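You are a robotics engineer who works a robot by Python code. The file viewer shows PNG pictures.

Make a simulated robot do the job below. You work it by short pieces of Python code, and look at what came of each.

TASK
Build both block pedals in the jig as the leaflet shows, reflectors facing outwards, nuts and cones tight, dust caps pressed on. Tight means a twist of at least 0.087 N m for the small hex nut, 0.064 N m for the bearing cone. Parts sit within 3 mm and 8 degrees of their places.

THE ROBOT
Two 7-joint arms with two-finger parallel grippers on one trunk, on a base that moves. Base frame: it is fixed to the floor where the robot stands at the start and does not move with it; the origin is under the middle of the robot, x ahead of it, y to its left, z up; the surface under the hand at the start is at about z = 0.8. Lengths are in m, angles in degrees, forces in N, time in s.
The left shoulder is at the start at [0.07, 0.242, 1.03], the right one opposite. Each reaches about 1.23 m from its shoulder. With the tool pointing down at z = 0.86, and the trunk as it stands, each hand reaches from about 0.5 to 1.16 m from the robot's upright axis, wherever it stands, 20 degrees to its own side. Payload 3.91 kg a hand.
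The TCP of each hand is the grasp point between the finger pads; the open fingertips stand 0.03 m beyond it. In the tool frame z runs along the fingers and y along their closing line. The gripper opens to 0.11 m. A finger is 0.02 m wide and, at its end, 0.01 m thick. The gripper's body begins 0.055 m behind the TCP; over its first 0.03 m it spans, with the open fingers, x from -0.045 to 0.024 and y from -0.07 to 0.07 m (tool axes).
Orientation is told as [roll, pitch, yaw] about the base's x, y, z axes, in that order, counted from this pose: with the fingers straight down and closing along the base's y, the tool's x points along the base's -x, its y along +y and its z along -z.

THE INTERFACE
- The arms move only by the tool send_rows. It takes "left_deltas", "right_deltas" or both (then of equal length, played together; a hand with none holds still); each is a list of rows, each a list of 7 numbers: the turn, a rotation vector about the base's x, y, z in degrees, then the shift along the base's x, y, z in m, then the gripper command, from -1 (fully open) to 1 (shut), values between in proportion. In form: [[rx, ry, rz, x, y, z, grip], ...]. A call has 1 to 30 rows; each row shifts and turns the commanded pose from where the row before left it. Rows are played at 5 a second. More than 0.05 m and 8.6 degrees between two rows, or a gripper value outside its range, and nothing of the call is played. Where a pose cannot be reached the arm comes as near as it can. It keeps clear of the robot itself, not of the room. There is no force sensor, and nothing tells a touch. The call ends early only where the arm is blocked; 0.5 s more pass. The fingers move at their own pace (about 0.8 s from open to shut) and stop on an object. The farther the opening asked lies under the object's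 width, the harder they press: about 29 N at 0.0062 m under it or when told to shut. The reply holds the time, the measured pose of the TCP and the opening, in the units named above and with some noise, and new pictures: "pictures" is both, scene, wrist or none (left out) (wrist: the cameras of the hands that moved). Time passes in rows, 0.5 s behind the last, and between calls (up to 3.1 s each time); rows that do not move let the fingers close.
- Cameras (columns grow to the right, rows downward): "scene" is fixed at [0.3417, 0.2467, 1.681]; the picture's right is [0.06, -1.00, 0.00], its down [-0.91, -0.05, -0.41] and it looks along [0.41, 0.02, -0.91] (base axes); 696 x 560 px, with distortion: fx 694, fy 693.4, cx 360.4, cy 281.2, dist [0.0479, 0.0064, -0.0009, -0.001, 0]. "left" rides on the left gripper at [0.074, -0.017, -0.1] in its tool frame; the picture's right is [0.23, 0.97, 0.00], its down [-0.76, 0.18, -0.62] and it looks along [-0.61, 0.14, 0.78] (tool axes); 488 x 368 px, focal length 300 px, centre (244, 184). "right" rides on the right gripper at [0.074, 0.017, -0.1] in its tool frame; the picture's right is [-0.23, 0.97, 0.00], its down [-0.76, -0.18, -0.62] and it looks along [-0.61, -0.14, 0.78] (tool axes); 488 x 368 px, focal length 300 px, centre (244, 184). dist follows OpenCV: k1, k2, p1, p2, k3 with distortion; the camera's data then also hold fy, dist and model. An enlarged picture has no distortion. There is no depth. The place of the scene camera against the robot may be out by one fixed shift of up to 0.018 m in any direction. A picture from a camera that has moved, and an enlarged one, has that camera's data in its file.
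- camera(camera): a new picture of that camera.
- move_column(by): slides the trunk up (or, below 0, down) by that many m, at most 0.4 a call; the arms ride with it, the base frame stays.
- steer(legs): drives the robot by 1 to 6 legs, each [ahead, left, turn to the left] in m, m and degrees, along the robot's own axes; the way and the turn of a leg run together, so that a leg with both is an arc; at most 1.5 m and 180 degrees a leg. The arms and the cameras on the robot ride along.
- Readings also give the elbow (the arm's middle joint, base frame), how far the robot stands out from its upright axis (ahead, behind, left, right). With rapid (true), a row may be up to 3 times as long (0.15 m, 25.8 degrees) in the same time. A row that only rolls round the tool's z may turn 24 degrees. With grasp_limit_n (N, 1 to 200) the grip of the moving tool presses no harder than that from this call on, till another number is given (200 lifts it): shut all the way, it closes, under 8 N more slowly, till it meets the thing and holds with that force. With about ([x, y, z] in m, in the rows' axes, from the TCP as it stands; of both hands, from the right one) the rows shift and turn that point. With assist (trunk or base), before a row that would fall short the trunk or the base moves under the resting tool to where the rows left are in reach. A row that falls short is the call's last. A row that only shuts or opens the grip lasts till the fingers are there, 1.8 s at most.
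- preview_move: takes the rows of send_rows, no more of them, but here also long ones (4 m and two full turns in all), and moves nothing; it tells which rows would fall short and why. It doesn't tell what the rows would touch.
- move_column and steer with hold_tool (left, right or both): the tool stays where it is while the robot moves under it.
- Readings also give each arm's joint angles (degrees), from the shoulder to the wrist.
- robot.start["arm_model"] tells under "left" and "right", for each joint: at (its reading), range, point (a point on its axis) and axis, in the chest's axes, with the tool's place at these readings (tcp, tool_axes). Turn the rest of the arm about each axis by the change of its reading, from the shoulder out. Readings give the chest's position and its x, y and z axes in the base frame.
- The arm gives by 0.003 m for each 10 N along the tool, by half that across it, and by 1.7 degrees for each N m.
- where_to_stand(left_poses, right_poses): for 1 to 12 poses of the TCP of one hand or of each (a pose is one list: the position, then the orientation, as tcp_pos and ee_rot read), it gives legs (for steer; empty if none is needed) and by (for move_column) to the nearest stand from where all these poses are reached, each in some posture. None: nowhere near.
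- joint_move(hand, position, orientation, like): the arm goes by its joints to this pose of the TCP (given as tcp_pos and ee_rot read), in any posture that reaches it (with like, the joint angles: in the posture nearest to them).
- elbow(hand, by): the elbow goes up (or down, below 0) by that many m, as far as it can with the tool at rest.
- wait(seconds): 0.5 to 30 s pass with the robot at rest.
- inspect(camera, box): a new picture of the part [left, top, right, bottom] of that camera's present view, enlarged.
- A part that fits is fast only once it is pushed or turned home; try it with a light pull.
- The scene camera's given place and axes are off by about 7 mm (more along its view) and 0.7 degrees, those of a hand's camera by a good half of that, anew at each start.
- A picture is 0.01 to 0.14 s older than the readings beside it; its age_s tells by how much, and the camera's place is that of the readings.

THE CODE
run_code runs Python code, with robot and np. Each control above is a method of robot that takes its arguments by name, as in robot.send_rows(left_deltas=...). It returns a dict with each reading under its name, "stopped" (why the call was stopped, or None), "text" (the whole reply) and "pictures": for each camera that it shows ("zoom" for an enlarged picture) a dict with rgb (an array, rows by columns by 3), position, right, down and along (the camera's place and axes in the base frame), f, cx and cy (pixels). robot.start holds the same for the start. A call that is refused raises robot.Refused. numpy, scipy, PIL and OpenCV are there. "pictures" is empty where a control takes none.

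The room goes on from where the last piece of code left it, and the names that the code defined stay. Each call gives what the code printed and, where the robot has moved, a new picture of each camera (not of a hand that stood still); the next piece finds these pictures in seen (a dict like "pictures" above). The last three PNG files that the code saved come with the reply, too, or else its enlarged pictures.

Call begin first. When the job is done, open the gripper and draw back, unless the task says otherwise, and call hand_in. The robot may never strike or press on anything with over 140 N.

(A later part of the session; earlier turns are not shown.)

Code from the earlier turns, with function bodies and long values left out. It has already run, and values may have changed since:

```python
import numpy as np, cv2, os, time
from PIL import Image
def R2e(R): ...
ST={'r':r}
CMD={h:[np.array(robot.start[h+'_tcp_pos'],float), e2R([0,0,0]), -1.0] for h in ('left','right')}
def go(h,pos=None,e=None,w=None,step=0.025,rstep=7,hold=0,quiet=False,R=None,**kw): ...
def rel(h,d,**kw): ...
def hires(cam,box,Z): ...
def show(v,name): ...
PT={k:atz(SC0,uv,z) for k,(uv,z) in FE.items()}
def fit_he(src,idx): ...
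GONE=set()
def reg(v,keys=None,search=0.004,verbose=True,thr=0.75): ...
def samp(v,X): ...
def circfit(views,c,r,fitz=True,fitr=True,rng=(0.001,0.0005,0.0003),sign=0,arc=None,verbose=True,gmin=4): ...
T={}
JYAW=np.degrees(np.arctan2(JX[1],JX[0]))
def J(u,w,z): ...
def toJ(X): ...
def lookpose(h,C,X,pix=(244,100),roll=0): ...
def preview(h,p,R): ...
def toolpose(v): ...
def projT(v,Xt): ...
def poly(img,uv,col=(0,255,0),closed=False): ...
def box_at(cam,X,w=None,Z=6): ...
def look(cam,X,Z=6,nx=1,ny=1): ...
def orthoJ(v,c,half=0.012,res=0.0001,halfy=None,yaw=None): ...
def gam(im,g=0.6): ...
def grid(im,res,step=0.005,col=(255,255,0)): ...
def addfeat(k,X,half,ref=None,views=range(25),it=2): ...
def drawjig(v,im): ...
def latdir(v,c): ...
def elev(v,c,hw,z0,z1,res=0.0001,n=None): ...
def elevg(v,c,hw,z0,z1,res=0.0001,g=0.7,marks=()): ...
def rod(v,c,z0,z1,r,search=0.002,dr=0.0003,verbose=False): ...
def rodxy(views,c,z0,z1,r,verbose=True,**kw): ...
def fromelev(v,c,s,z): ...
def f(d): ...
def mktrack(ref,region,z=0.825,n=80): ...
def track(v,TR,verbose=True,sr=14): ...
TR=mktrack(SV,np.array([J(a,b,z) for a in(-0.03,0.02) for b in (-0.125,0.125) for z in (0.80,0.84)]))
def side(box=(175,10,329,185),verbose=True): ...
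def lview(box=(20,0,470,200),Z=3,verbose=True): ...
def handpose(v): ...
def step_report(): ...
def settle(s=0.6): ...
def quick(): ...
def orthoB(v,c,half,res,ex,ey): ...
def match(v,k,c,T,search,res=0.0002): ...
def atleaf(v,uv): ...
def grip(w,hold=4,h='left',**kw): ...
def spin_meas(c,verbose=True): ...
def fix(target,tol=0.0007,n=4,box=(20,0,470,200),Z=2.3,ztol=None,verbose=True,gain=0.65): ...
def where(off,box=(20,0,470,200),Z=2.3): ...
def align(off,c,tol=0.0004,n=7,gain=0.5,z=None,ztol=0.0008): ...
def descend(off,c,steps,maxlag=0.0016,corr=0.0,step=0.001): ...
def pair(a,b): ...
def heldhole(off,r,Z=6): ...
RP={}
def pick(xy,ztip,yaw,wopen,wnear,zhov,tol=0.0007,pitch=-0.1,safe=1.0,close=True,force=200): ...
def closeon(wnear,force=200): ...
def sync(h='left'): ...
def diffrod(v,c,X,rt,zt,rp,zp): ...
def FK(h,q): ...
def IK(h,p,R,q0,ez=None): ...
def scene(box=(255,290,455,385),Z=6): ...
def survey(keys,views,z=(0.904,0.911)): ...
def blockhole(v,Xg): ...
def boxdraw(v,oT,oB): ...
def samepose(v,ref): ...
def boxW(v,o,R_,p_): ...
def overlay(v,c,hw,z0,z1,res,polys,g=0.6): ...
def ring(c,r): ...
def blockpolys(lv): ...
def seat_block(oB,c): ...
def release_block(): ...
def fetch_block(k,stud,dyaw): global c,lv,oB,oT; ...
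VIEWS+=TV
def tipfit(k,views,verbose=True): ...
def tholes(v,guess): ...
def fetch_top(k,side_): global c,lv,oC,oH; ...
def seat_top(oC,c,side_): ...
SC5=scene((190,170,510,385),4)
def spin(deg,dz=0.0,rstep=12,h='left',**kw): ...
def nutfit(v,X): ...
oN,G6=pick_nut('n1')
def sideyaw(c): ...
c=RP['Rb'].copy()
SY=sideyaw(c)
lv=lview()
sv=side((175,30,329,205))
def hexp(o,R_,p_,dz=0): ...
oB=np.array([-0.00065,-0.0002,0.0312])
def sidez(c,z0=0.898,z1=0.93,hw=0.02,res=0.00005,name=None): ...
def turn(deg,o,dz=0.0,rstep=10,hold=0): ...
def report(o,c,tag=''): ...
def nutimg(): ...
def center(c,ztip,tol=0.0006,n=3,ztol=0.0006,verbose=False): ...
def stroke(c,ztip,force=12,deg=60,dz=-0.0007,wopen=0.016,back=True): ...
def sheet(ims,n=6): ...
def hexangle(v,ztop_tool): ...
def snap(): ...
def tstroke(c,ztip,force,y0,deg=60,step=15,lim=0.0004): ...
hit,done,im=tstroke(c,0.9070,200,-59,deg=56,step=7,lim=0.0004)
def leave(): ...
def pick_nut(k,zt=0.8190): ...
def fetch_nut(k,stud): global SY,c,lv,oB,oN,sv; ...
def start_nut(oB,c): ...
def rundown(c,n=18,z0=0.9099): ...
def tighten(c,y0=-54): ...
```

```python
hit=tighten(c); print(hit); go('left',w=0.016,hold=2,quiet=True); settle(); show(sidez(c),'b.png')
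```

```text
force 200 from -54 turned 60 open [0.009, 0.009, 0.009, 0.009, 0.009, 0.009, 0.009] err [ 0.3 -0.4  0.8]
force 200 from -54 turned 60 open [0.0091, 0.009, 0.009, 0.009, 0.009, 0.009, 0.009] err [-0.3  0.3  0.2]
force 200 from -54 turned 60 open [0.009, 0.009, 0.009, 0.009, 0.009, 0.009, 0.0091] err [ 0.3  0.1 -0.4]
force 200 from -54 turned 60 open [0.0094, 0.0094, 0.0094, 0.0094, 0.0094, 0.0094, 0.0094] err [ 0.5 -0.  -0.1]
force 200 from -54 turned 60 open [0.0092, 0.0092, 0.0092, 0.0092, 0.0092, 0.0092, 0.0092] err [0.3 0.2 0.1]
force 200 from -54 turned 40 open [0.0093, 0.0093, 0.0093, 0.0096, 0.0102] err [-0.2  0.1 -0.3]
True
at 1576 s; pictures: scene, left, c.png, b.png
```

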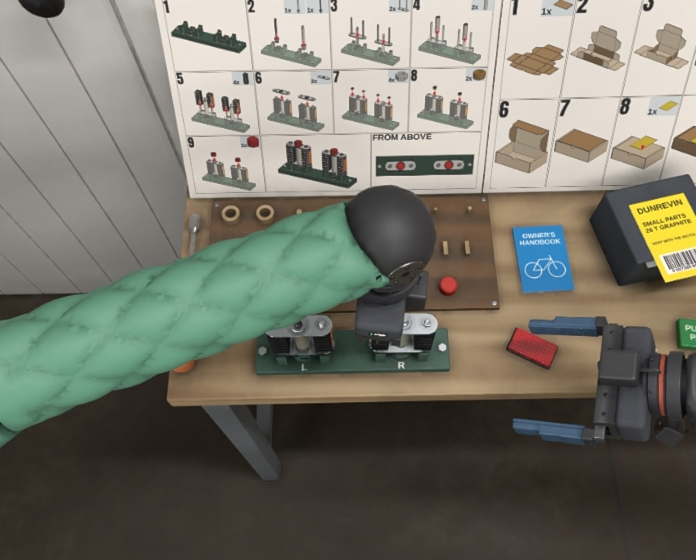

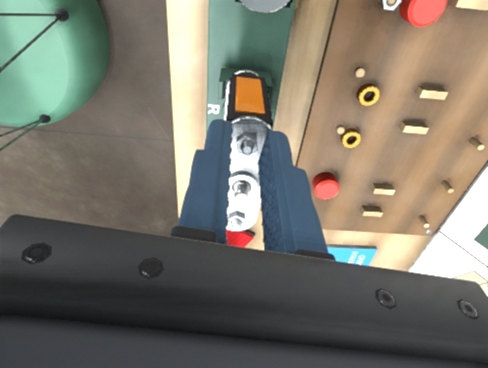

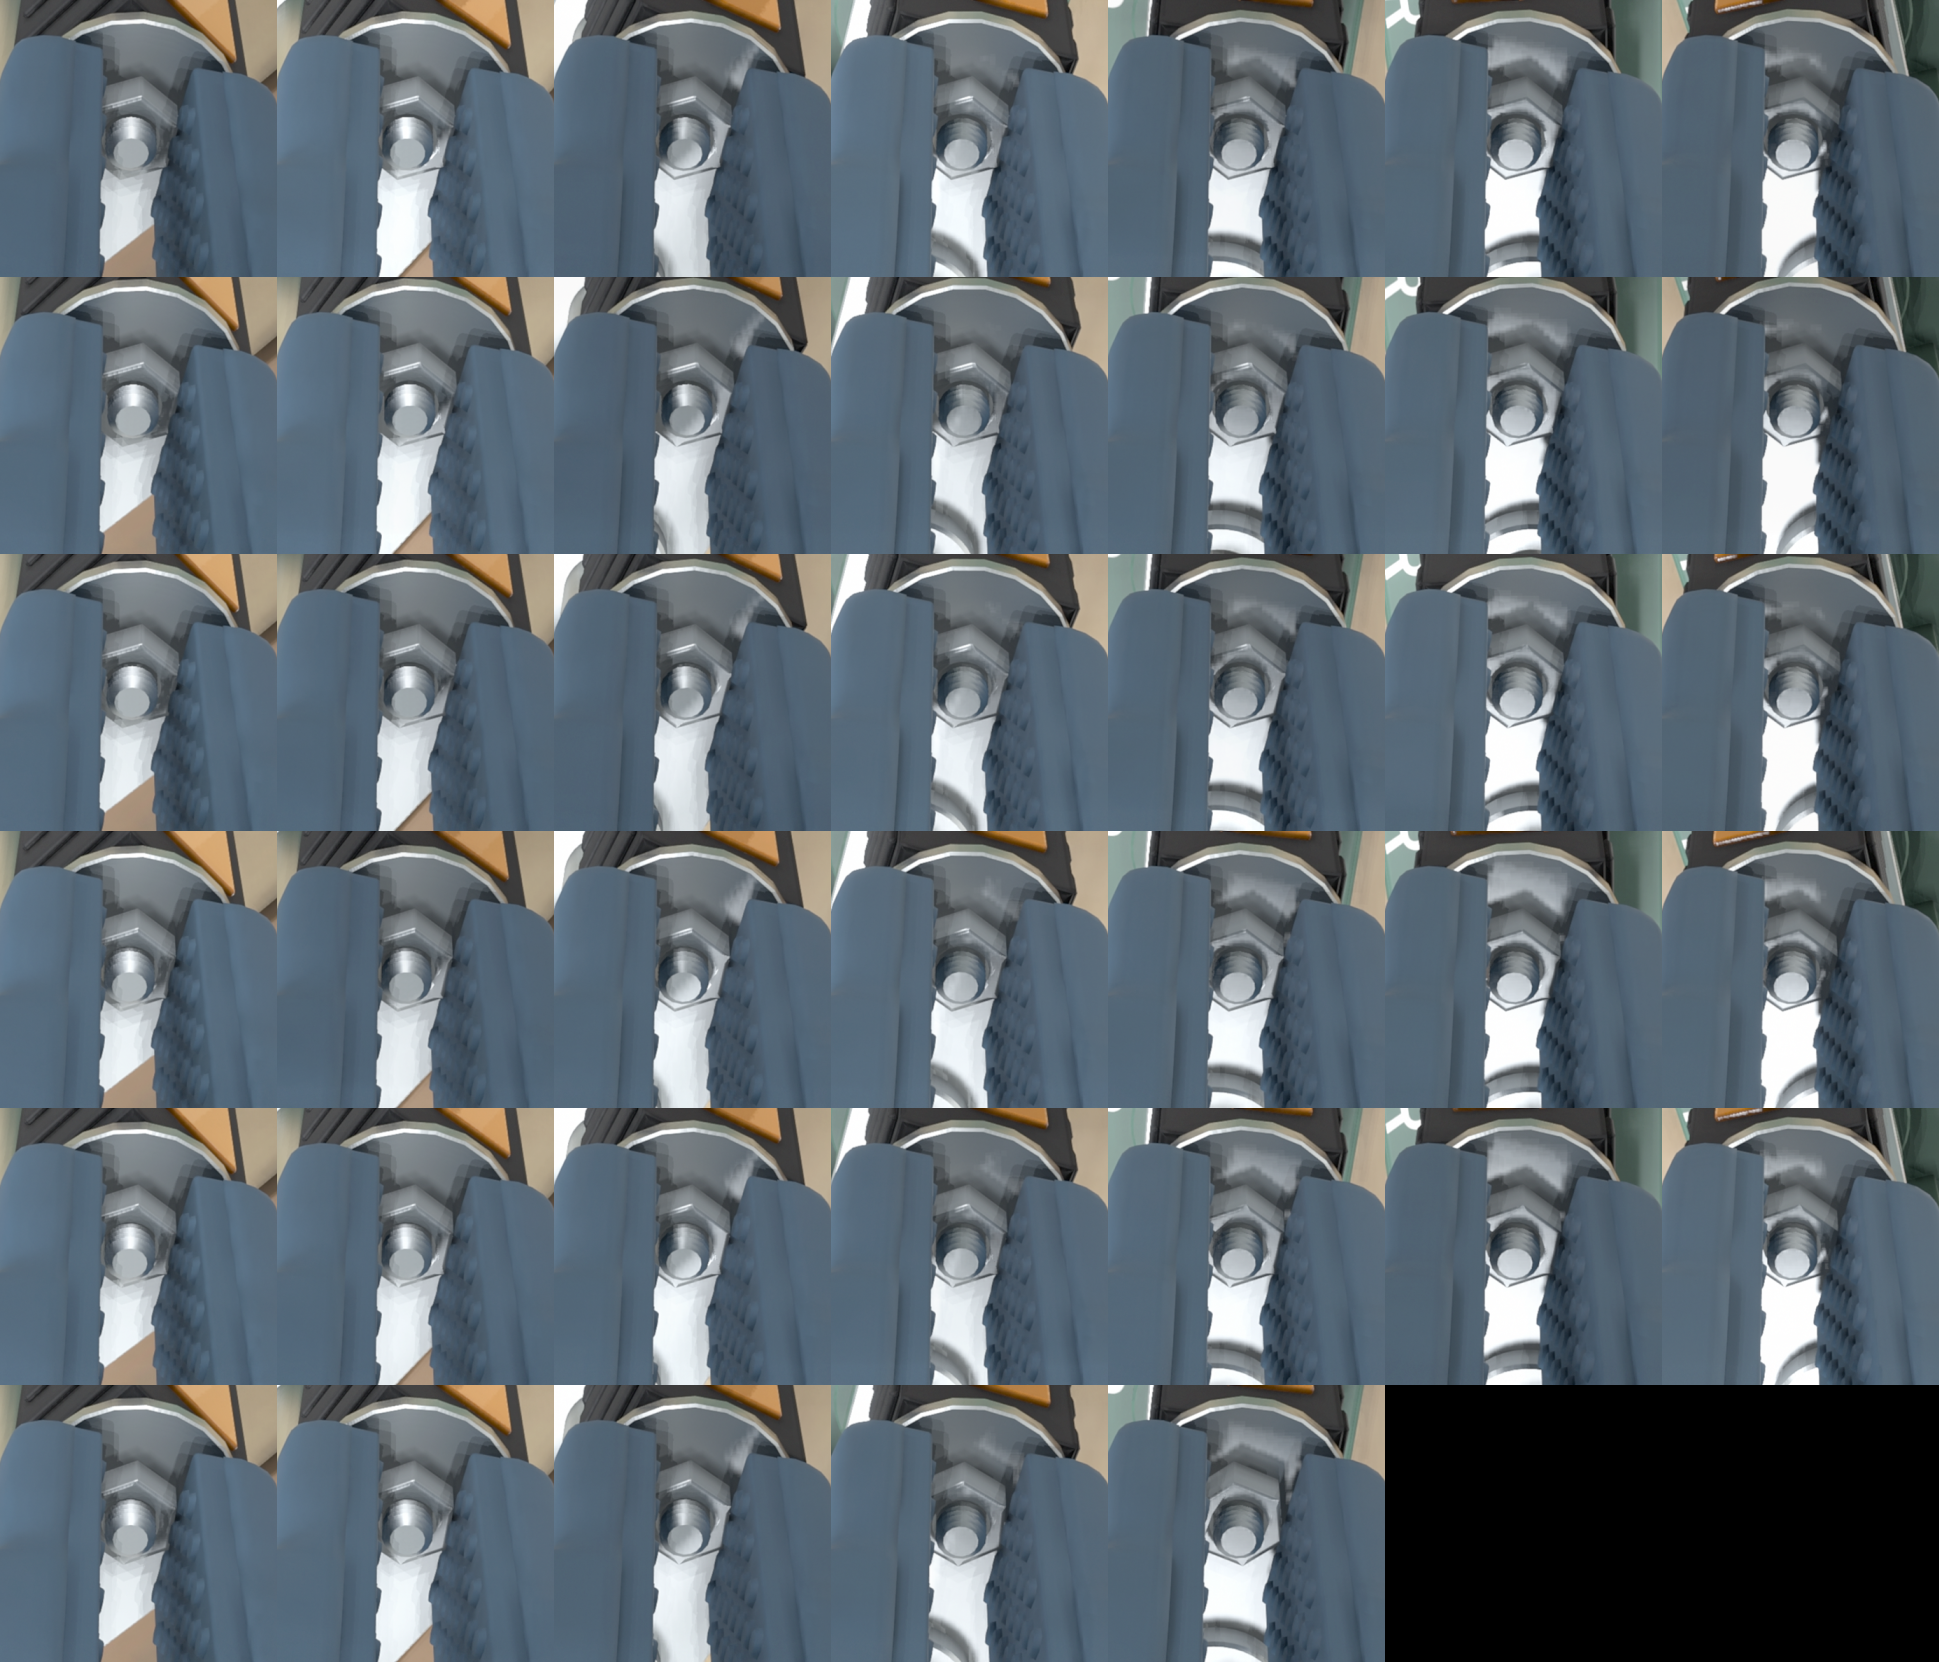

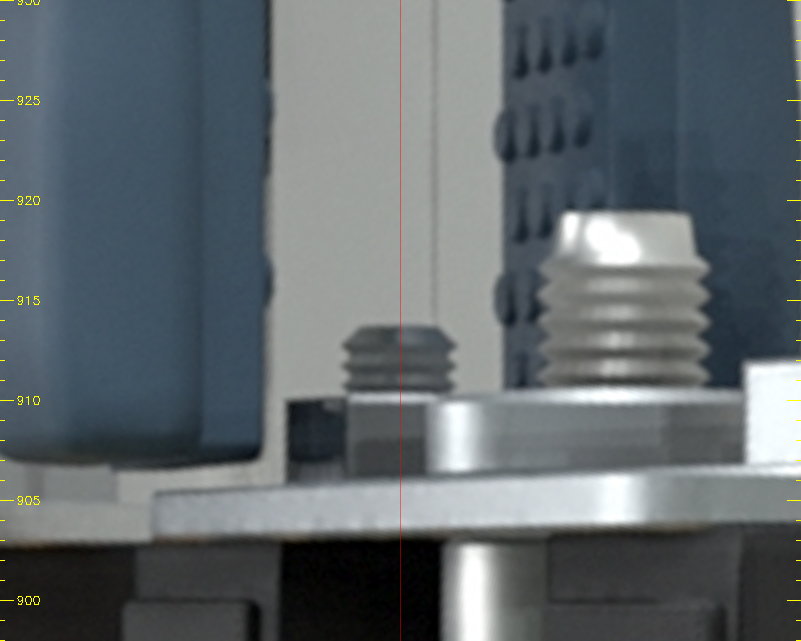

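```python
leave()
def addpegs(keys):
    sc=scene((190,250,420,330),5); n0=len(VIEWS)
    for p,yw in ((J(0.06,0.10,0.99),-50),(J(0.07,0.09,0.99),0),(J(0.08,0.10,0.99),50)):
        go('left',p,[0,0,JYAW+yw],w=0.11,quiet=True); settle(0.8); VIEWS.append(reg(hires('left',[0,0,488,245],2.8)))
    for k in keys: addfeat('p'+k,PT[k]-[0,0,0.0005],0.0042,ref=sc,views=range(n0,n0+3))
    sync()
go('left',J(0.03,0.25,1.0),[0,0,JYAW],quiet=True); settle(); 
sc_=scene((190,250,420,330),5); n0=len(VIEWS)
for p,yw in ((J(0.06,0.10,0.99),-50),(J(0.07,0.09,0.99),0),(J(0.08,0.10,0.99),50)):
    go('left',p,[0,0,JYAW+yw],w=0.11,quiet=True); settle(0.8); VIEWS.append(reg(hires('left',[0,0,488,245],2.8)))
for k in ('n1','n2'): addfeat('p'+k,PT[k]-[0,0,0.0005],0.0042,ref=sc_,views=range(n0,n0+3))
sync()
fetch_nut('n3','Lb')
```

```text
reg 32 d [ 0.07 -0.03  0.03] [ 0.4 -1.  -0.1] res 0.09
reg 28 d [ 0.05 -0.05  0.01] [ 0.2  0.1 -0.8] res 0.09
reg 19 d [ 0.01 -0.05 -0.05] [-0.  -0.2 -0.7] res 0.086
pn1 [0.0858 0.1684 0.8198] 3 0.00017
pn2 [0.0858 0.1202 0.8201] 3 9e-05
  fix err mm [ 0.15  0.41 -3.67] feat 8 rot [-0.08 -0.    4.83]
  fix err mm [-0.03  0.15 -1.44] feat 7 rot [-0.11  0.15  4.82]
  fix err mm [-0.04  0.45 -2.63] feat 6 rot [-0.03 -0.01  4.9 ]
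  fix err mm [ 0.15 -0.3  -0.97] feat 5 rot [-0.    0.02  4.92]
  fix err mm [-0.97 -1.1  -0.01] feat 4 rot [-0.03  0.07  4.88]
  fix err mm [-0.14  0.34  0.63] feat 4 rot [-0.12  0.    4.83]
  fix err mm [-0.15 -0.39 -0.57] feat 4 rot [-0.05  0.07  4.86]
  fix err mm [-0.14 -0.36 -0.58] feat 4 rot [-0.05  0.07  4.86]
  fix err mm [-0.14 -0.37 -0.57] feat 4 rot [-0.05  0.07  4.86]
  fix err mm [-0.14 -0.37 -0.57] feat 4 rot [-0.05  0.07  4.86]
  fix err mm [-0.14 -0.38 -0.57] feat 4 rot [-0.05  0.07  4.86]
  fix err mm [0.54 0.12 0.61] feat 4 rot [-0.06  0.02  4.9 ]
  fix err mm [-0.63  0.59  0.19] feat 4 rot [-0.02  0.02  4.84]
  fix err mm [-0.62  0.58  0.19] feat 4 rot [-0.01  0.02  4.84]
  fix err mm [-0.62  0.57  0.21] feat 4 rot [-0.02  0.02  4.85]
  fix err mm [ 0.41 -0.17  0.02] feat 4 rot [-0.07  0.11  4.91]
opening 0.0142
opening 0.0095
opening 0.0091
reg 3 d [ 0.01  0.   -0.  ] [ 0.2 -0.  -0.3] res 0.018
grasp tcp [0.7274 0.3479 0.8496] [-0.2433 -0.1752  4.8846]
nut top in tool [-0.5759 -0.2907 27.3089]
Lb [0.6459 0.3048 0.9137] [ 0.04 35.09]
reg 9 d [ 0.01 -0.03  0.04] [-0.7  0.6  0.2] res 0.062
track 25 [ 0.04 -0.14 -0.  ] [-0.09  0.47 -0.03] res px 0.35
circ [0.6448 0.3037 0.926 ] d=6.40 n 42 med 0.063 inl 0.64
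hole [-0.582 -0.08  27.309]
[-0.0012 -0.001   0.0123]
at 1626 s; pictures: scene, left, c.png, a.png, b.png
```

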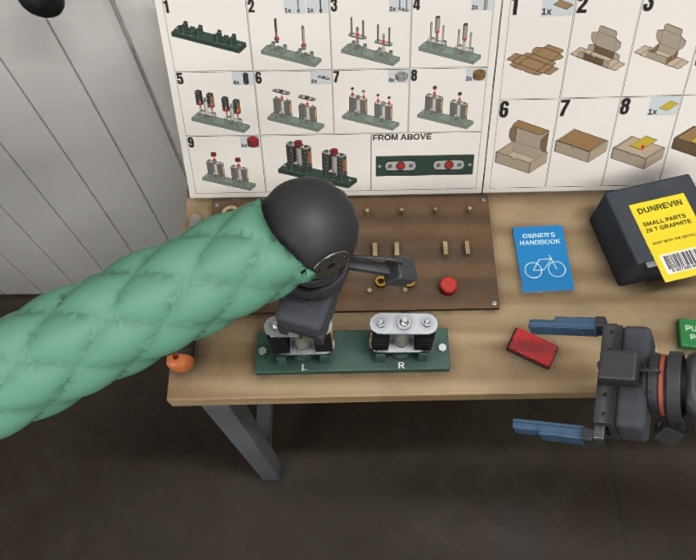

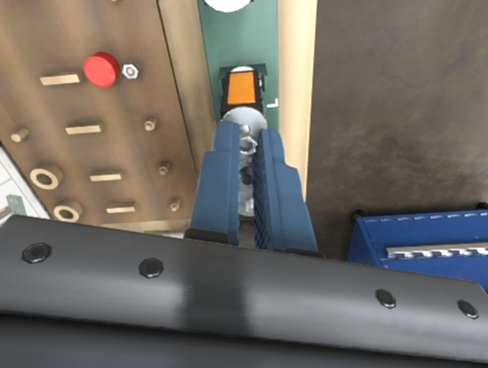

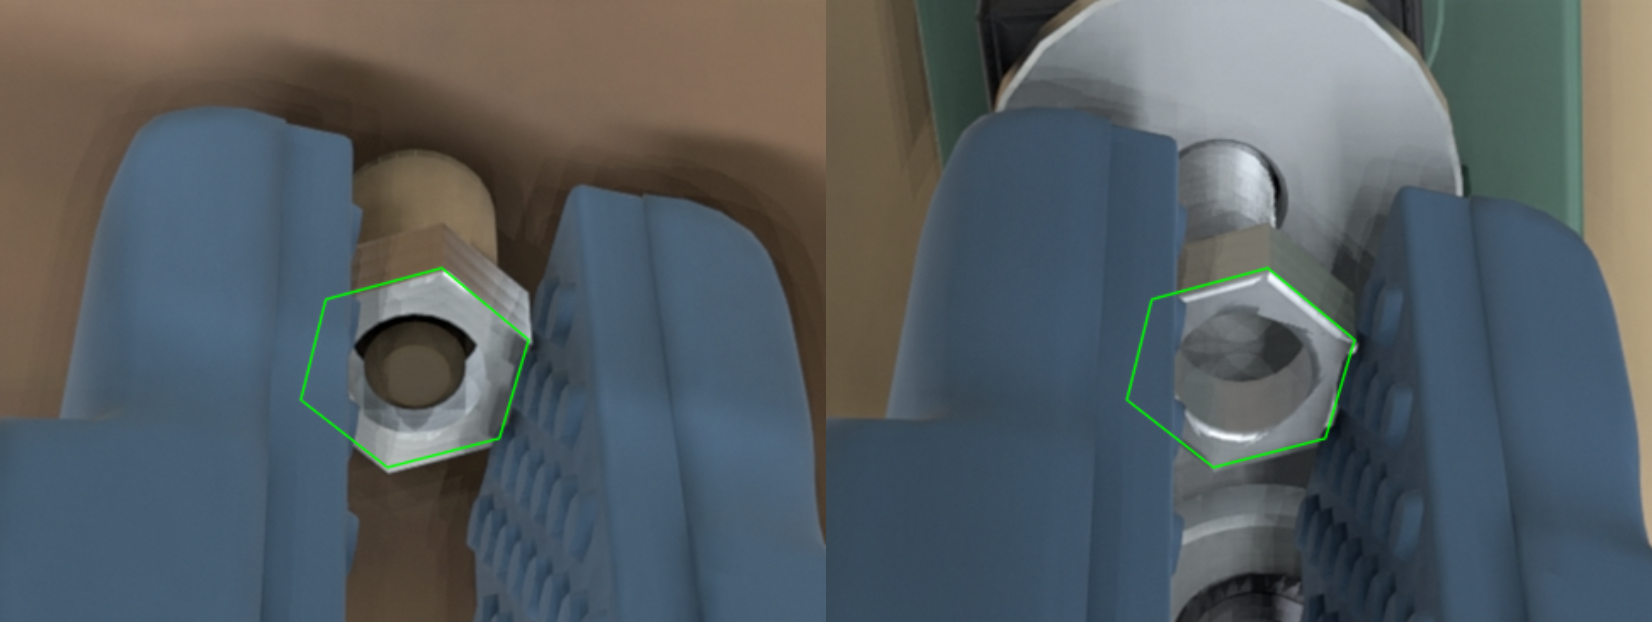

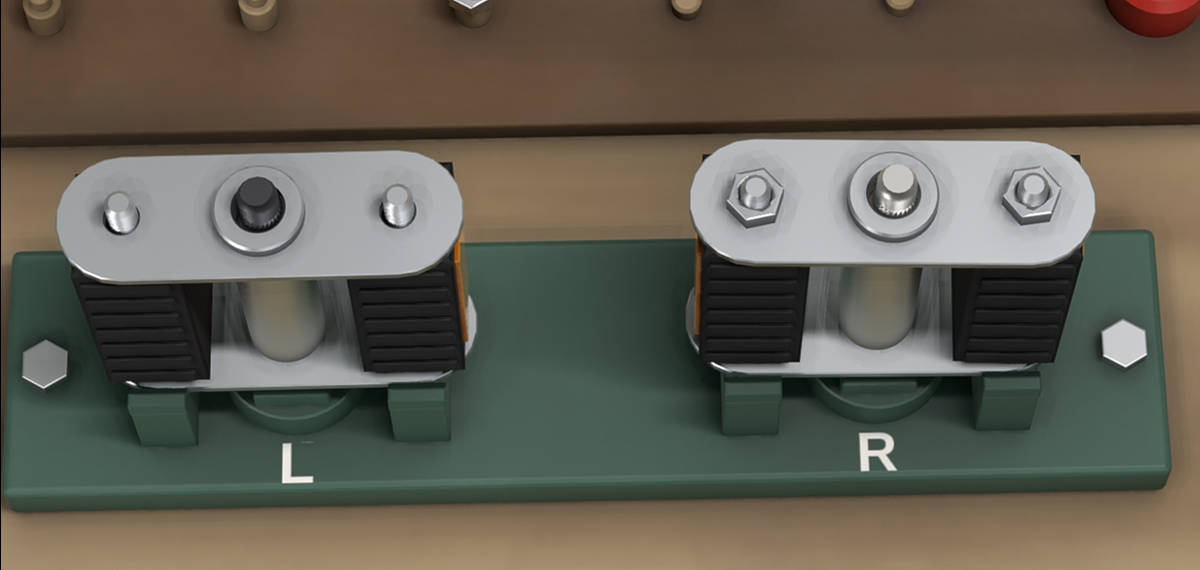

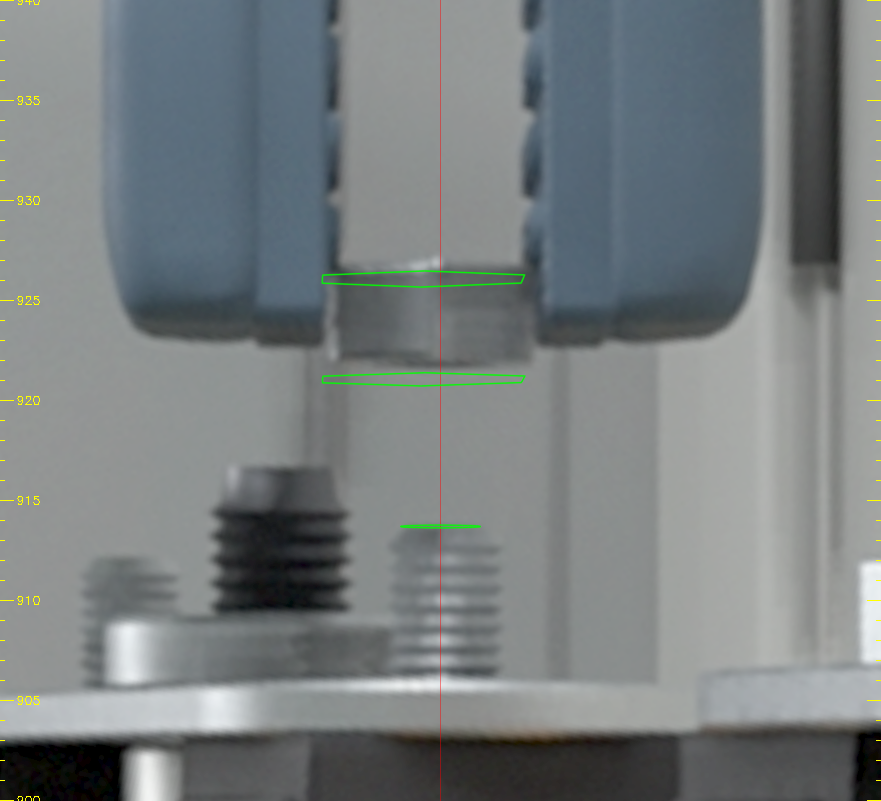

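```python
oB=np.array([-0.0002,-0.0003,0.0313])
start_nut(oB,c); rundown(c,20)
```

```text
align err [-0.41  0.86  0.  ] z 0.9166 rot [-0.06  0.18 76.36] feat 9
  align err [0.51 0.06 0.  ] z 0.9162 rot [-0.1   0.22 76.35] feat 9
  align err [0.52 0.04 0.  ] z 0.9162 rot [-0.1   0.22 76.35] feat 9
  align err [0.52 0.05 0.  ] z 0.9162 rot [-0.1   0.22 76.34] feat 9
  align err [0.51 0.05 0.  ] z 0.9162 rot [-0.1   0.22 76.35] feat 9
  align err [0.47 0.12 0.  ] z 0.9174 rot [-0.14  0.21 76.34] feat 9
  align err [ 0.3 -0.7  0. ] z 0.9169 rot [-0.07  0.26 76.36] feat 9
  align err [0.2  0.42 0.  ] z 0.9171 rot [-0.1   0.23 76.35] feat 9
  align err [-0.76 -0.52  0.  ] z 0.9172 rot [-0.13  0.21 76.33] feat 9
  align err [0.01 0.7  0.  ] z 0.9166 rot [-0.1   0.21 76.35] feat 9
  align err [-0.11 -0.61  0.  ] z 0.9170 rot [-0.08  0.21 76.37] feat 9
Traceback (most recent call last):
  File "code74", line 3, in <module>
    start_nut(oB,c); rundown(c,20)
    ~~~~~~~~~^^^^^^
  File "code71", line 5, in start_nut
    assert np.linalg.norm((x-c)[:2])<0.0006
           ^^^^^^^^^^^^^^^^^^^^^^^^^^^^^^^^
AssertionError
at 1638 s; pictures: scene, left, 6394_zoom.png, 6395_zoom.png, 6396_zoom.png
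```

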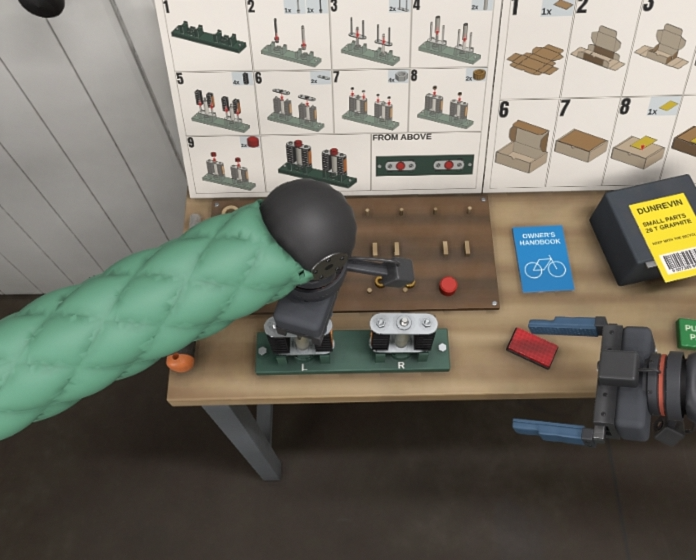

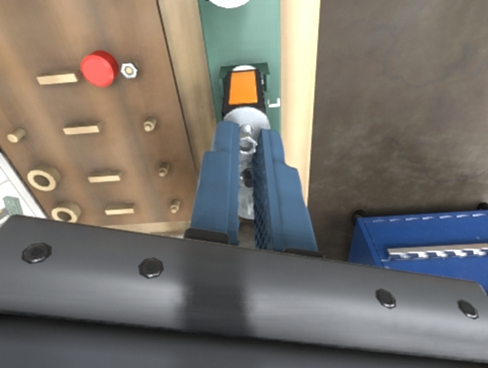

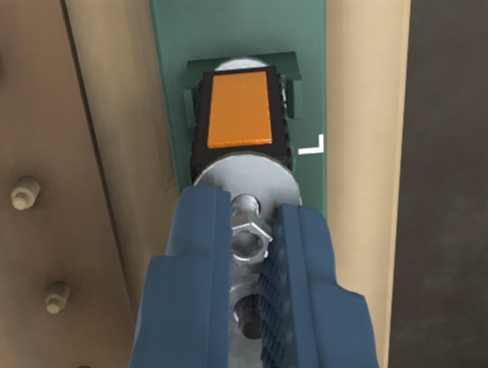

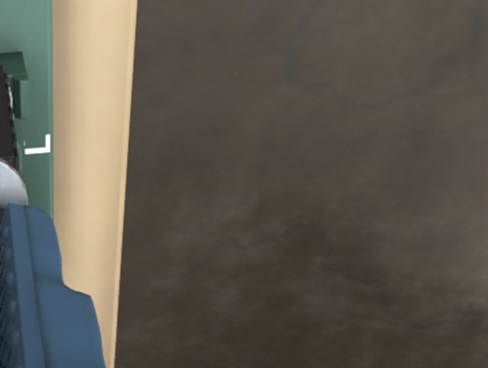

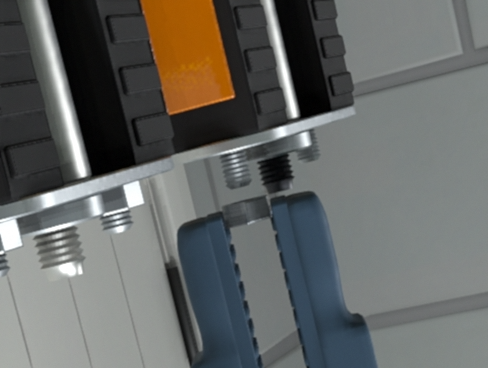

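```python
def start_nut(oB,c):
    x,R,k=where(oB); e=c-x; rel('left',[e[0]*0.4,e[1]*0.4,0.9158-x[2]],step=0.0015,quiet=True)
    x,ok=align(oB,c,0.0005,n=10,gain=0.4); ims=[sidez(c,0.902,0.922,0.0115,0.00006)]
    assert np.linalg.norm((x-c)[:2])<0.0008
    x,ok=descend(oB,c,[x[2]-0.9133,0.0013,0.0013],corr=0.25,maxlag=0.002)
    for i in range(3):
        if x[2]<0.9099: break
        x,ok=descend(oB,c,[0.0009],corr=0.25)
    ims.append(sidez(c,0.902,0.922,0.0115,0.00006))
    assert x[2]<0.9102, 'nut not down'
    rel('left',[0,0,-0.0005],quiet=True)
    d=(R2e(CMD['left'][1])[2]+114)%360
    turn(-d/2,oB,-0.0002,rstep=7.5); report(oB,c); turn(-d/2,oB,-0.0003,rstep=7.5); x,R=report(oB,c); ims.append(sidez(c,0.902,0.922,0.0115,0.00006))
    go('left',w=0.016,hold=2,quiet=True); settle(); ims.append(sidez(c,0.902,0.922,0.0115,0.00006))
    show(np.hstack(ims),'a.png')
start_nut(oB,c); rundown(c,20)
```

```text
align err [-0.09 -0.52  0.  ] z 0.9152 rot [-0.11  0.21 76.34] feat 9
  align err [ 0.68 -0.27  0.  ] z 0.9146 rot [-0.05  0.21 76.36] feat 9
  align err [-0.25 -0.35  0.  ] z 0.9148 rot [-0.14  0.26 76.35] feat 9
  down z 0.9142 lag 0.9 err [-0.48 -0.07] rot [-0.06  0.21 76.35] feat 9
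  down z 0.9130 lag 1.0 err [ 0.04 -0.73] rot [-0.05  0.19 76.35] feat 9
  down z 0.9113 lag 0.7 err [ 0.02 -0.62] rot [-0.07  0.24 76.35] feat 9
  down z 0.9105 lag 0.1 err [-0.16 -0.35] rot [-0.03  0.16 76.37] feat 9
  down z 0.9095 lag -0.1 err [-0.11  0.49] rot [-0.12  0.21 76.33] feat 9
 z 0.9094 err [-0.35  1.21] rot [ -0.11   0.39 -18.14] cmdyaw -19.1 open 0.0091 feat 11
 z 0.9092 err [-0.57  0.97] rot [  -0.07    0.21 -113.23] cmdyaw -114.0 open 0.0091 feat 8
stroke err [-0.3 -0.2  0. ] feat 9 open 0.0093 0.0093 0.0093 yaw -113.1
stroke err [ 0.3 -0.3  0.3] feat 9 open 0.0095 0.0095 0.0095 yaw -113.3
stroke err [-0.2  0.3  0.5] feat 9 open 0.0093 0.0093 0.0093 yaw -113.1
stroke err [0.3 0.2 0.3] feat 9 open 0.0092 0.0092 0.0092 yaw -113.4
stroke err [ 0.2 -0.5  0.3] feat 9 open 0.0095 0.0095 0.0095 yaw -113.5
stroke err [-0.3  0.3 -0.2] feat 9 open 0.0094 0.0094 0.0094 yaw -113.2
stroke err [-0.4 -0.7 -0.2] feat 9 open 0.0093 0.0093 0.0093 yaw -113.4
stroke err [ 0.1 -0.2  0.3] feat 9 open 0.0094 0.0094 0.0094 yaw -113.1
stroke err [-0.4  0.1 -0.5] feat 9 open 0.0094 0.0094 0.0094 yaw -113.2
stroke err [-0.5  0.2 -0.1] feat 9 open 0.0094 0.0094 0.0094 yaw -113.3
stroke err [ 0.5 -0.9  0.1] feat 9 open 0.0093 0.0093 0.0093 yaw -113.4
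stroke err [-0.  -0.2  0. ] feat 9 open 0.0095 0.0095 0.0095 yaw -113.5
stroke err [ 0.1 -0.2  0.4] feat 9 open 0.009 0.0091 0.0091 yaw -113.4
stroke err [-0.3 -0.5 -0.1] feat 9 open 0.0094 0.0094 0.0094 yaw -113.5
stroke err [-0.2  0.1  0. ] feat 9 open 0.0094 0.0094 0.0094 yaw -113.4
stroke err [-0.2  0.3  0.3] feat 9 open 0.0093 0.0093 0.0093 yaw -113.2
stroke err [ 0.1 -0.1  0.4] feat 9 open 0.0094 0.0094 0.0094 yaw -113.2
stroke err [0.4 0.2 0.2] feat 9 open 0.0095 0.0095 0.0095 yaw -113.3
stroke err [-0.3  0.2  0.3] feat 9 open 0.0093 0.0094 0.0093 yaw -113.4
stroke err [0.3 0.5 0.2] feat 9 open 0.0095 0.0095 0.0095 yaw -113.2
at 1829 s; pictures: scene, left, a.png, b.png
```

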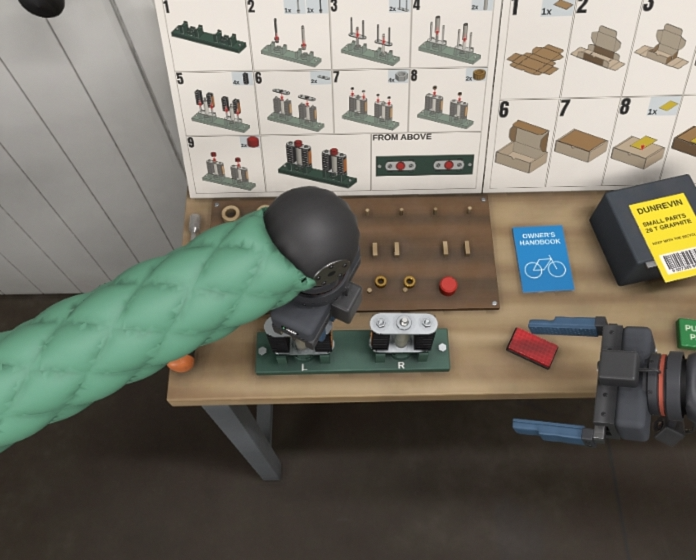

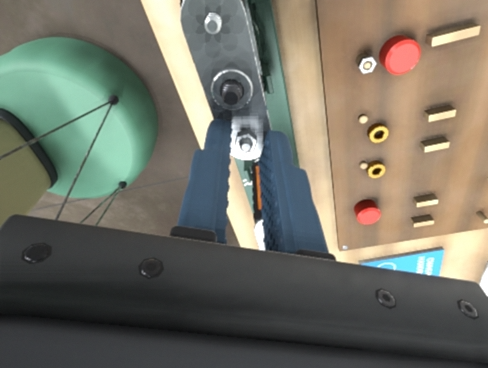

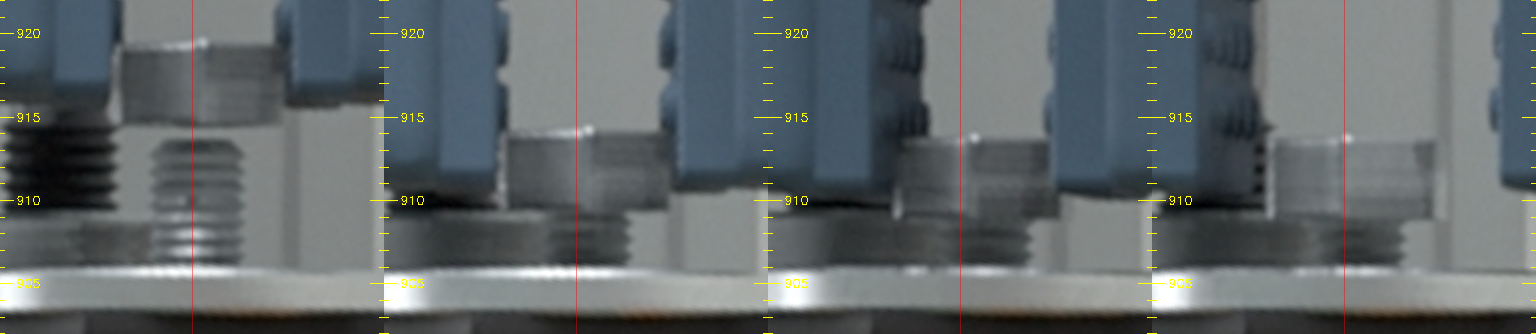

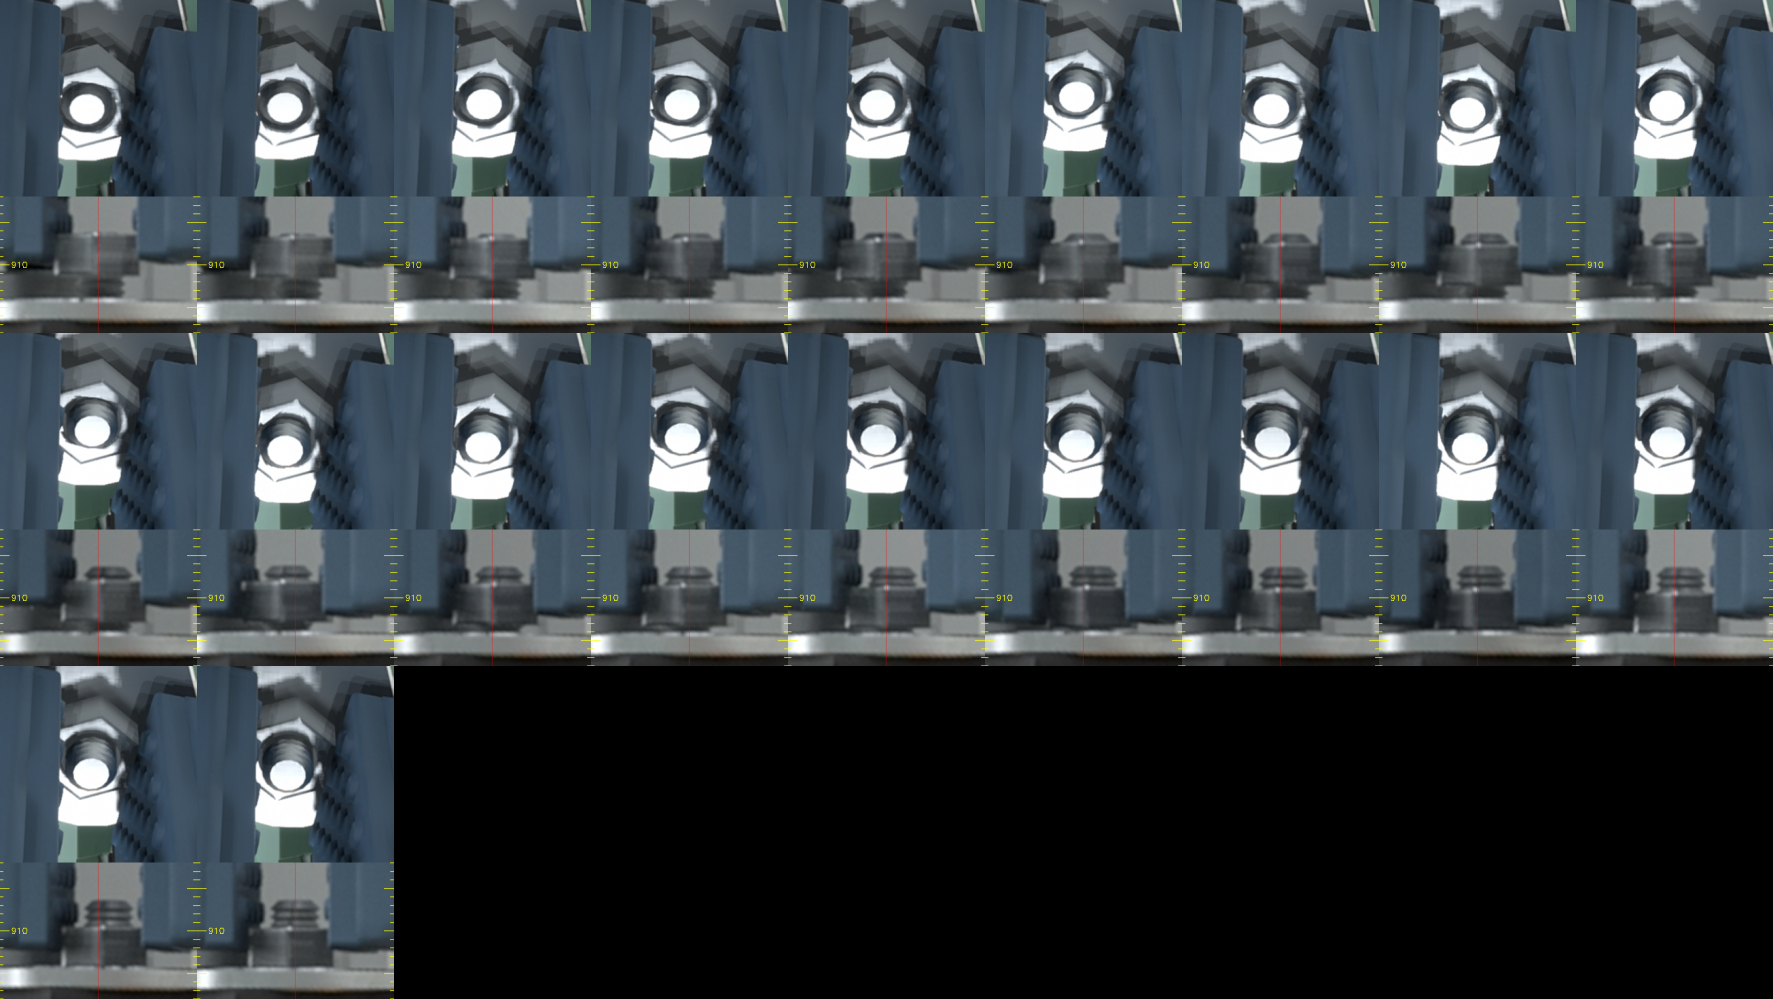

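```python
hit=tighten(c); print(hit); assert hit
Image.open('c.png').resize((1160,int(Image.open('c.png').size[1]*1160/1939))).save('c.png')
go('left',w=0.016,hold=2,quiet=True); settle(); show(sidez(c),'b.png')
leave()
for k in ('capA','capB'):
    vs=[v for v in VIEWS[25:]]+[SC5]
    for r0 in (0.0095,0.0115):
        cc,r_=circfit(vs,np.r_[T[k][:2],0.8225],r0,rng=(0.0012,0.0007,0.0004)); print(k,toJ(cc))
print(toJ(PT['n4']))
for k in ('c1','c2'):
    cc,r_=circfit(vs,PT[k],0.0042,rng=(0.0008,0.0004,0.0002)); print(k,toJ(cc)); cc,r_=circfit(vs,PT[k],0.0073,rng=(0.0008,0.0004,0.0003)); print(k,toJ(cc))
print(toJ(PT['cp1']),toJ(PT['cp2']))
sv=track(hires('right',[0,0,330,185],5),TR)
show(np.hstack([elevg(sv,X,0.018,0.80,0.835,0.00008) for X in (T['capA'],PT['c1'],PT['c2'],T['capB'])]),'a.png')
```

```text
force 200 from -54 turned 60 open [0.009, 0.009, 0.009, 0.009, 0.009, 0.009, 0.009] err [0.3 0.4 0.1]
force 200 from -54 turned 60 open [0.0089, 0.0089, 0.009, 0.0089, 0.0089, 0.0089, 0.009] err [ 0.1  0.3 -0.3]
force 200 from -54 turned 60 open [0.0092, 0.0092, 0.0092, 0.0092, 0.0095, 0.0095, 0.0095] err [ 0.4 -0.1 -0.4]
force 200 from -54 turned 20 open [0.0091, 0.0091, 0.0099] err [ 0.   0.4 -0. ]
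True
circ [0.7556 0.3004 0.8235] d=19.08 n 1152 med 0.086 inl 0.62
capA [0.1091 0.0227 0.8235]
circ [0.7557 0.3004 0.8212] d=23.17 n 1392 med 0.093 inl 0.61
capA [0.1091 0.0227 0.8212]
circ [0.7446 0.1464 0.8235] d=19.10 n 735 med 0.089 inl 0.63
capB [ 0.0868 -0.13    0.8235]
circ [0.7446 0.1464 0.8214] d=23.16 n 798 med 0.091 inl 0.62
capB [ 0.0868 -0.13    0.8214]
[0.0852 0.0238 0.8224]
circ [0.7477 0.2371 0.8154] d=9.05 n 1124 med 0.087 inl 0.66
c1 [ 0.0966 -0.0398  0.8154]
circ [0.7478 0.2371 0.8154] d=14.84 n 1178 med 0.107 inl 0.55
c1 [ 0.0966 -0.0398  0.8154]
circ [0.7493 0.1982 0.8154] d=8.81 n 957 med 0.088 inl 0.66
c2 [ 0.0954 -0.0787  0.8154]
circ [0.7493 0.1983 0.8153] d=15.07 n 993 med 0.121 inl 0.49
c2 [ 0.0954 -0.0787  0.8153]
[ 0.0849 -0.0244  0.8122] [ 0.0848 -0.0723  0.8124]
track 47 [0.04 0.01 0.01] [0.11 0.43 0.23] res px 0.35
at 1885 s; pictures: scene, left, c.png, b.png, a.png
```

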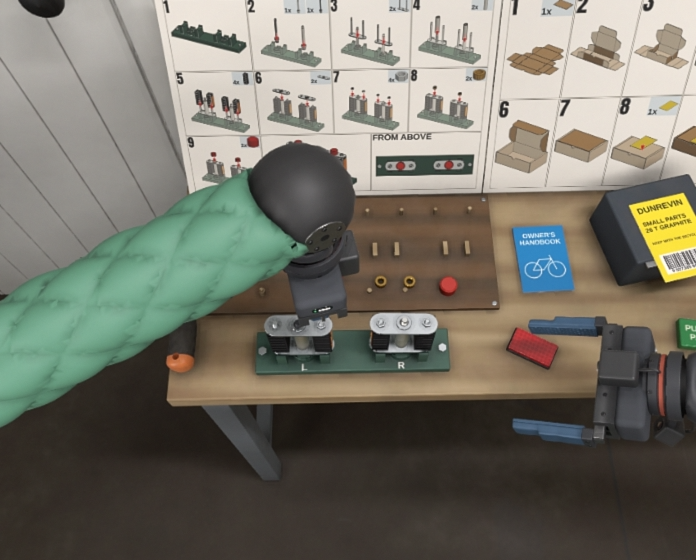

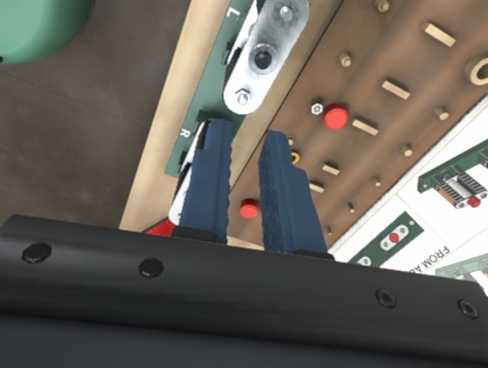

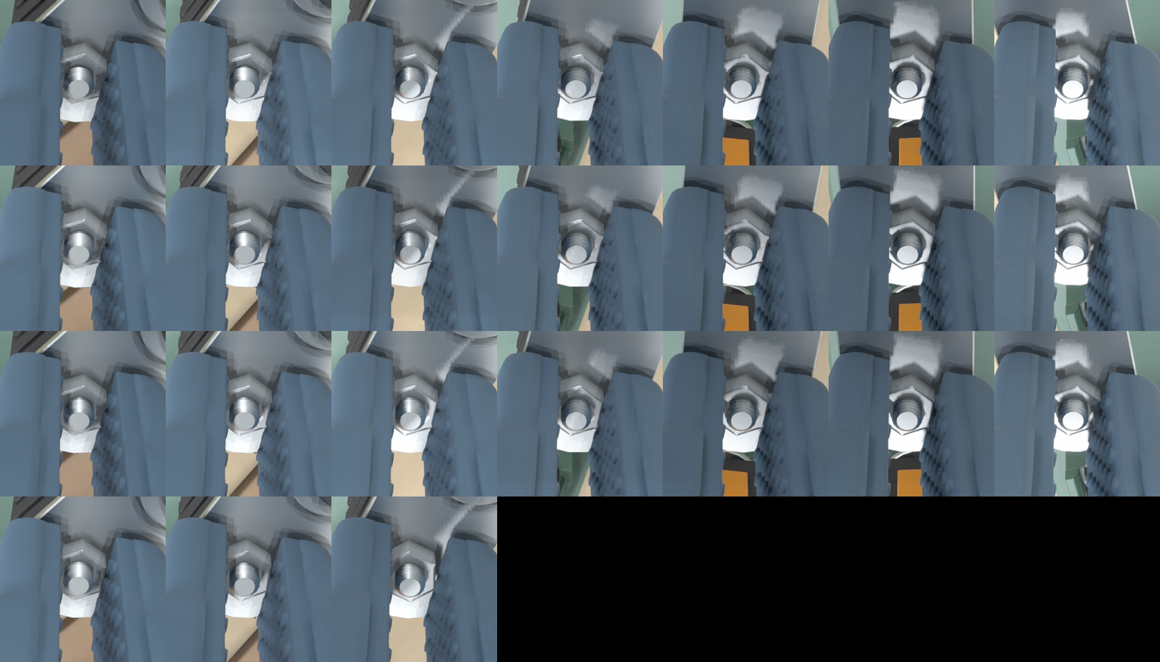

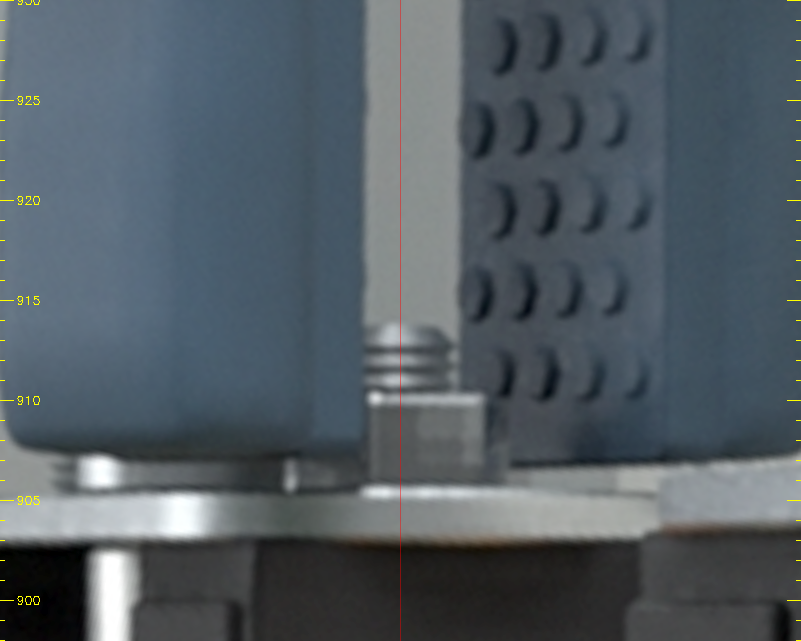

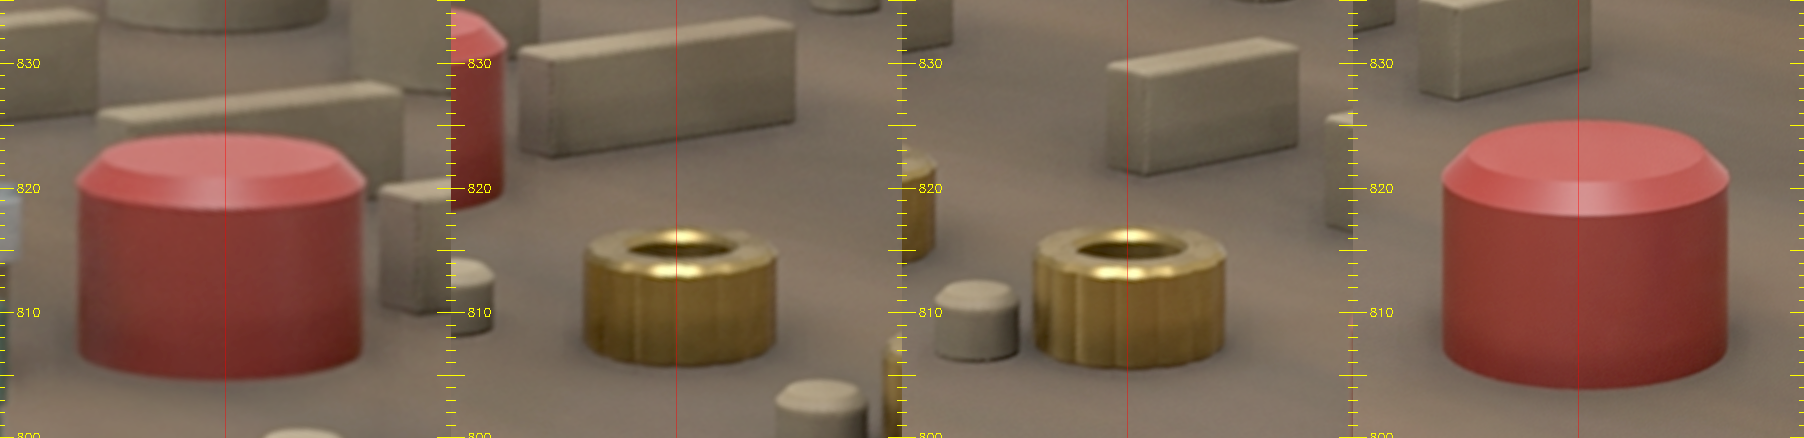

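```python
import inspect as _i
fetch_nut('n4','La')
```

```text
  fix err mm [ 3.29  1.53 -5.05] feat 8 rot [-0.11 -0.15  5.28]
  fix err mm [ 0.64  0.2  -1.43] feat 8 rot [-0.05 -0.13  5.29]
  fix err mm [-0.44  0.61 -0.43] feat 5 rot [-0.2  -0.13  5.28]
  fix err mm [-0.49  0.57 -0.4 ] feat 5 rot [-0.2  -0.13  5.28]
  fix err mm [-0.6  -0.13 -0.54] feat 4 rot [-0.1  -0.17  5.23]
  fix err mm [-0.21  0.06  1.46] feat 5 rot [-0.49 -0.12  5.12]
  fix err mm [-0.2  -0.72  0.21] feat 5 rot [-0.48 -0.05  5.12]
  fix err mm [ 0.45  0.26 -0.84] feat 5 rot [-0.15 -0.12  5.23]
  fix err mm [ 0.51  0.54 -0.17] feat 5 rot [-0.08 -0.07  5.28]
  fix err mm [ 0.5   0.53 -0.2 ] feat 5 rot [-0.08 -0.07  5.28]
  fix err mm [-0.87 -0.02  0.65] feat 6 rot [-0.63 -0.01  5.01]
  fix err mm [ 0.43  0.   -1.35] feat 5 rot [-0.18 -0.09  5.21]
  fix err mm [-0.11 -0.78  0.68] feat 5 rot [-0.49 -0.17  5.12]
  fix err mm [ 0.44  0.48 -0.79] feat 5 rot [-0.17 -0.1   5.24]
  fix err mm [ 0.43  0.46 -0.77] feat 5 rot [-0.17 -0.1   5.24]
  fix err mm [-0.14  0.51  1.09] feat 6 rot [-0.67 -0.11  5.02]
  fix err mm [-0.17 -0.28 -0.04] feat 6 rot [-0.67 -0.08  5.02]
opening 0.0148
opening 0.0094
opening 0.0089
reg 5 d [-0.11 -0.01 -0.09] [ 0.4  1.1 -1.4] res 0.224
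grasp tcp [0.7321 0.2989 0.8497] [-0.0238  0.1113  5.1971]
nut top in tool [ 0.2728  0.8331 27.3423]
sync [-1.9 -1.6  2.2]
La [0.6424 0.359  0.9137] [ 0.44 89.43]
reg 10 d [ 0.03 -0.02 -0.07] [-1.8  1.7 -0.7] res 0.106
track 27 [ 0.03 -0.15 -0.  ] [-0.21  0.31  0.04] res px 0.35
circ [0.6435 0.3589 0.925 ] d=6.40 n 58 med 0.046 inl 0.72
hole [-0.0591 -0.0742 27.3401]
[ 0.0011 -0.0001  0.0113]
at 1922 s; pictures: scene, left, c.png, a.png, b.png
```

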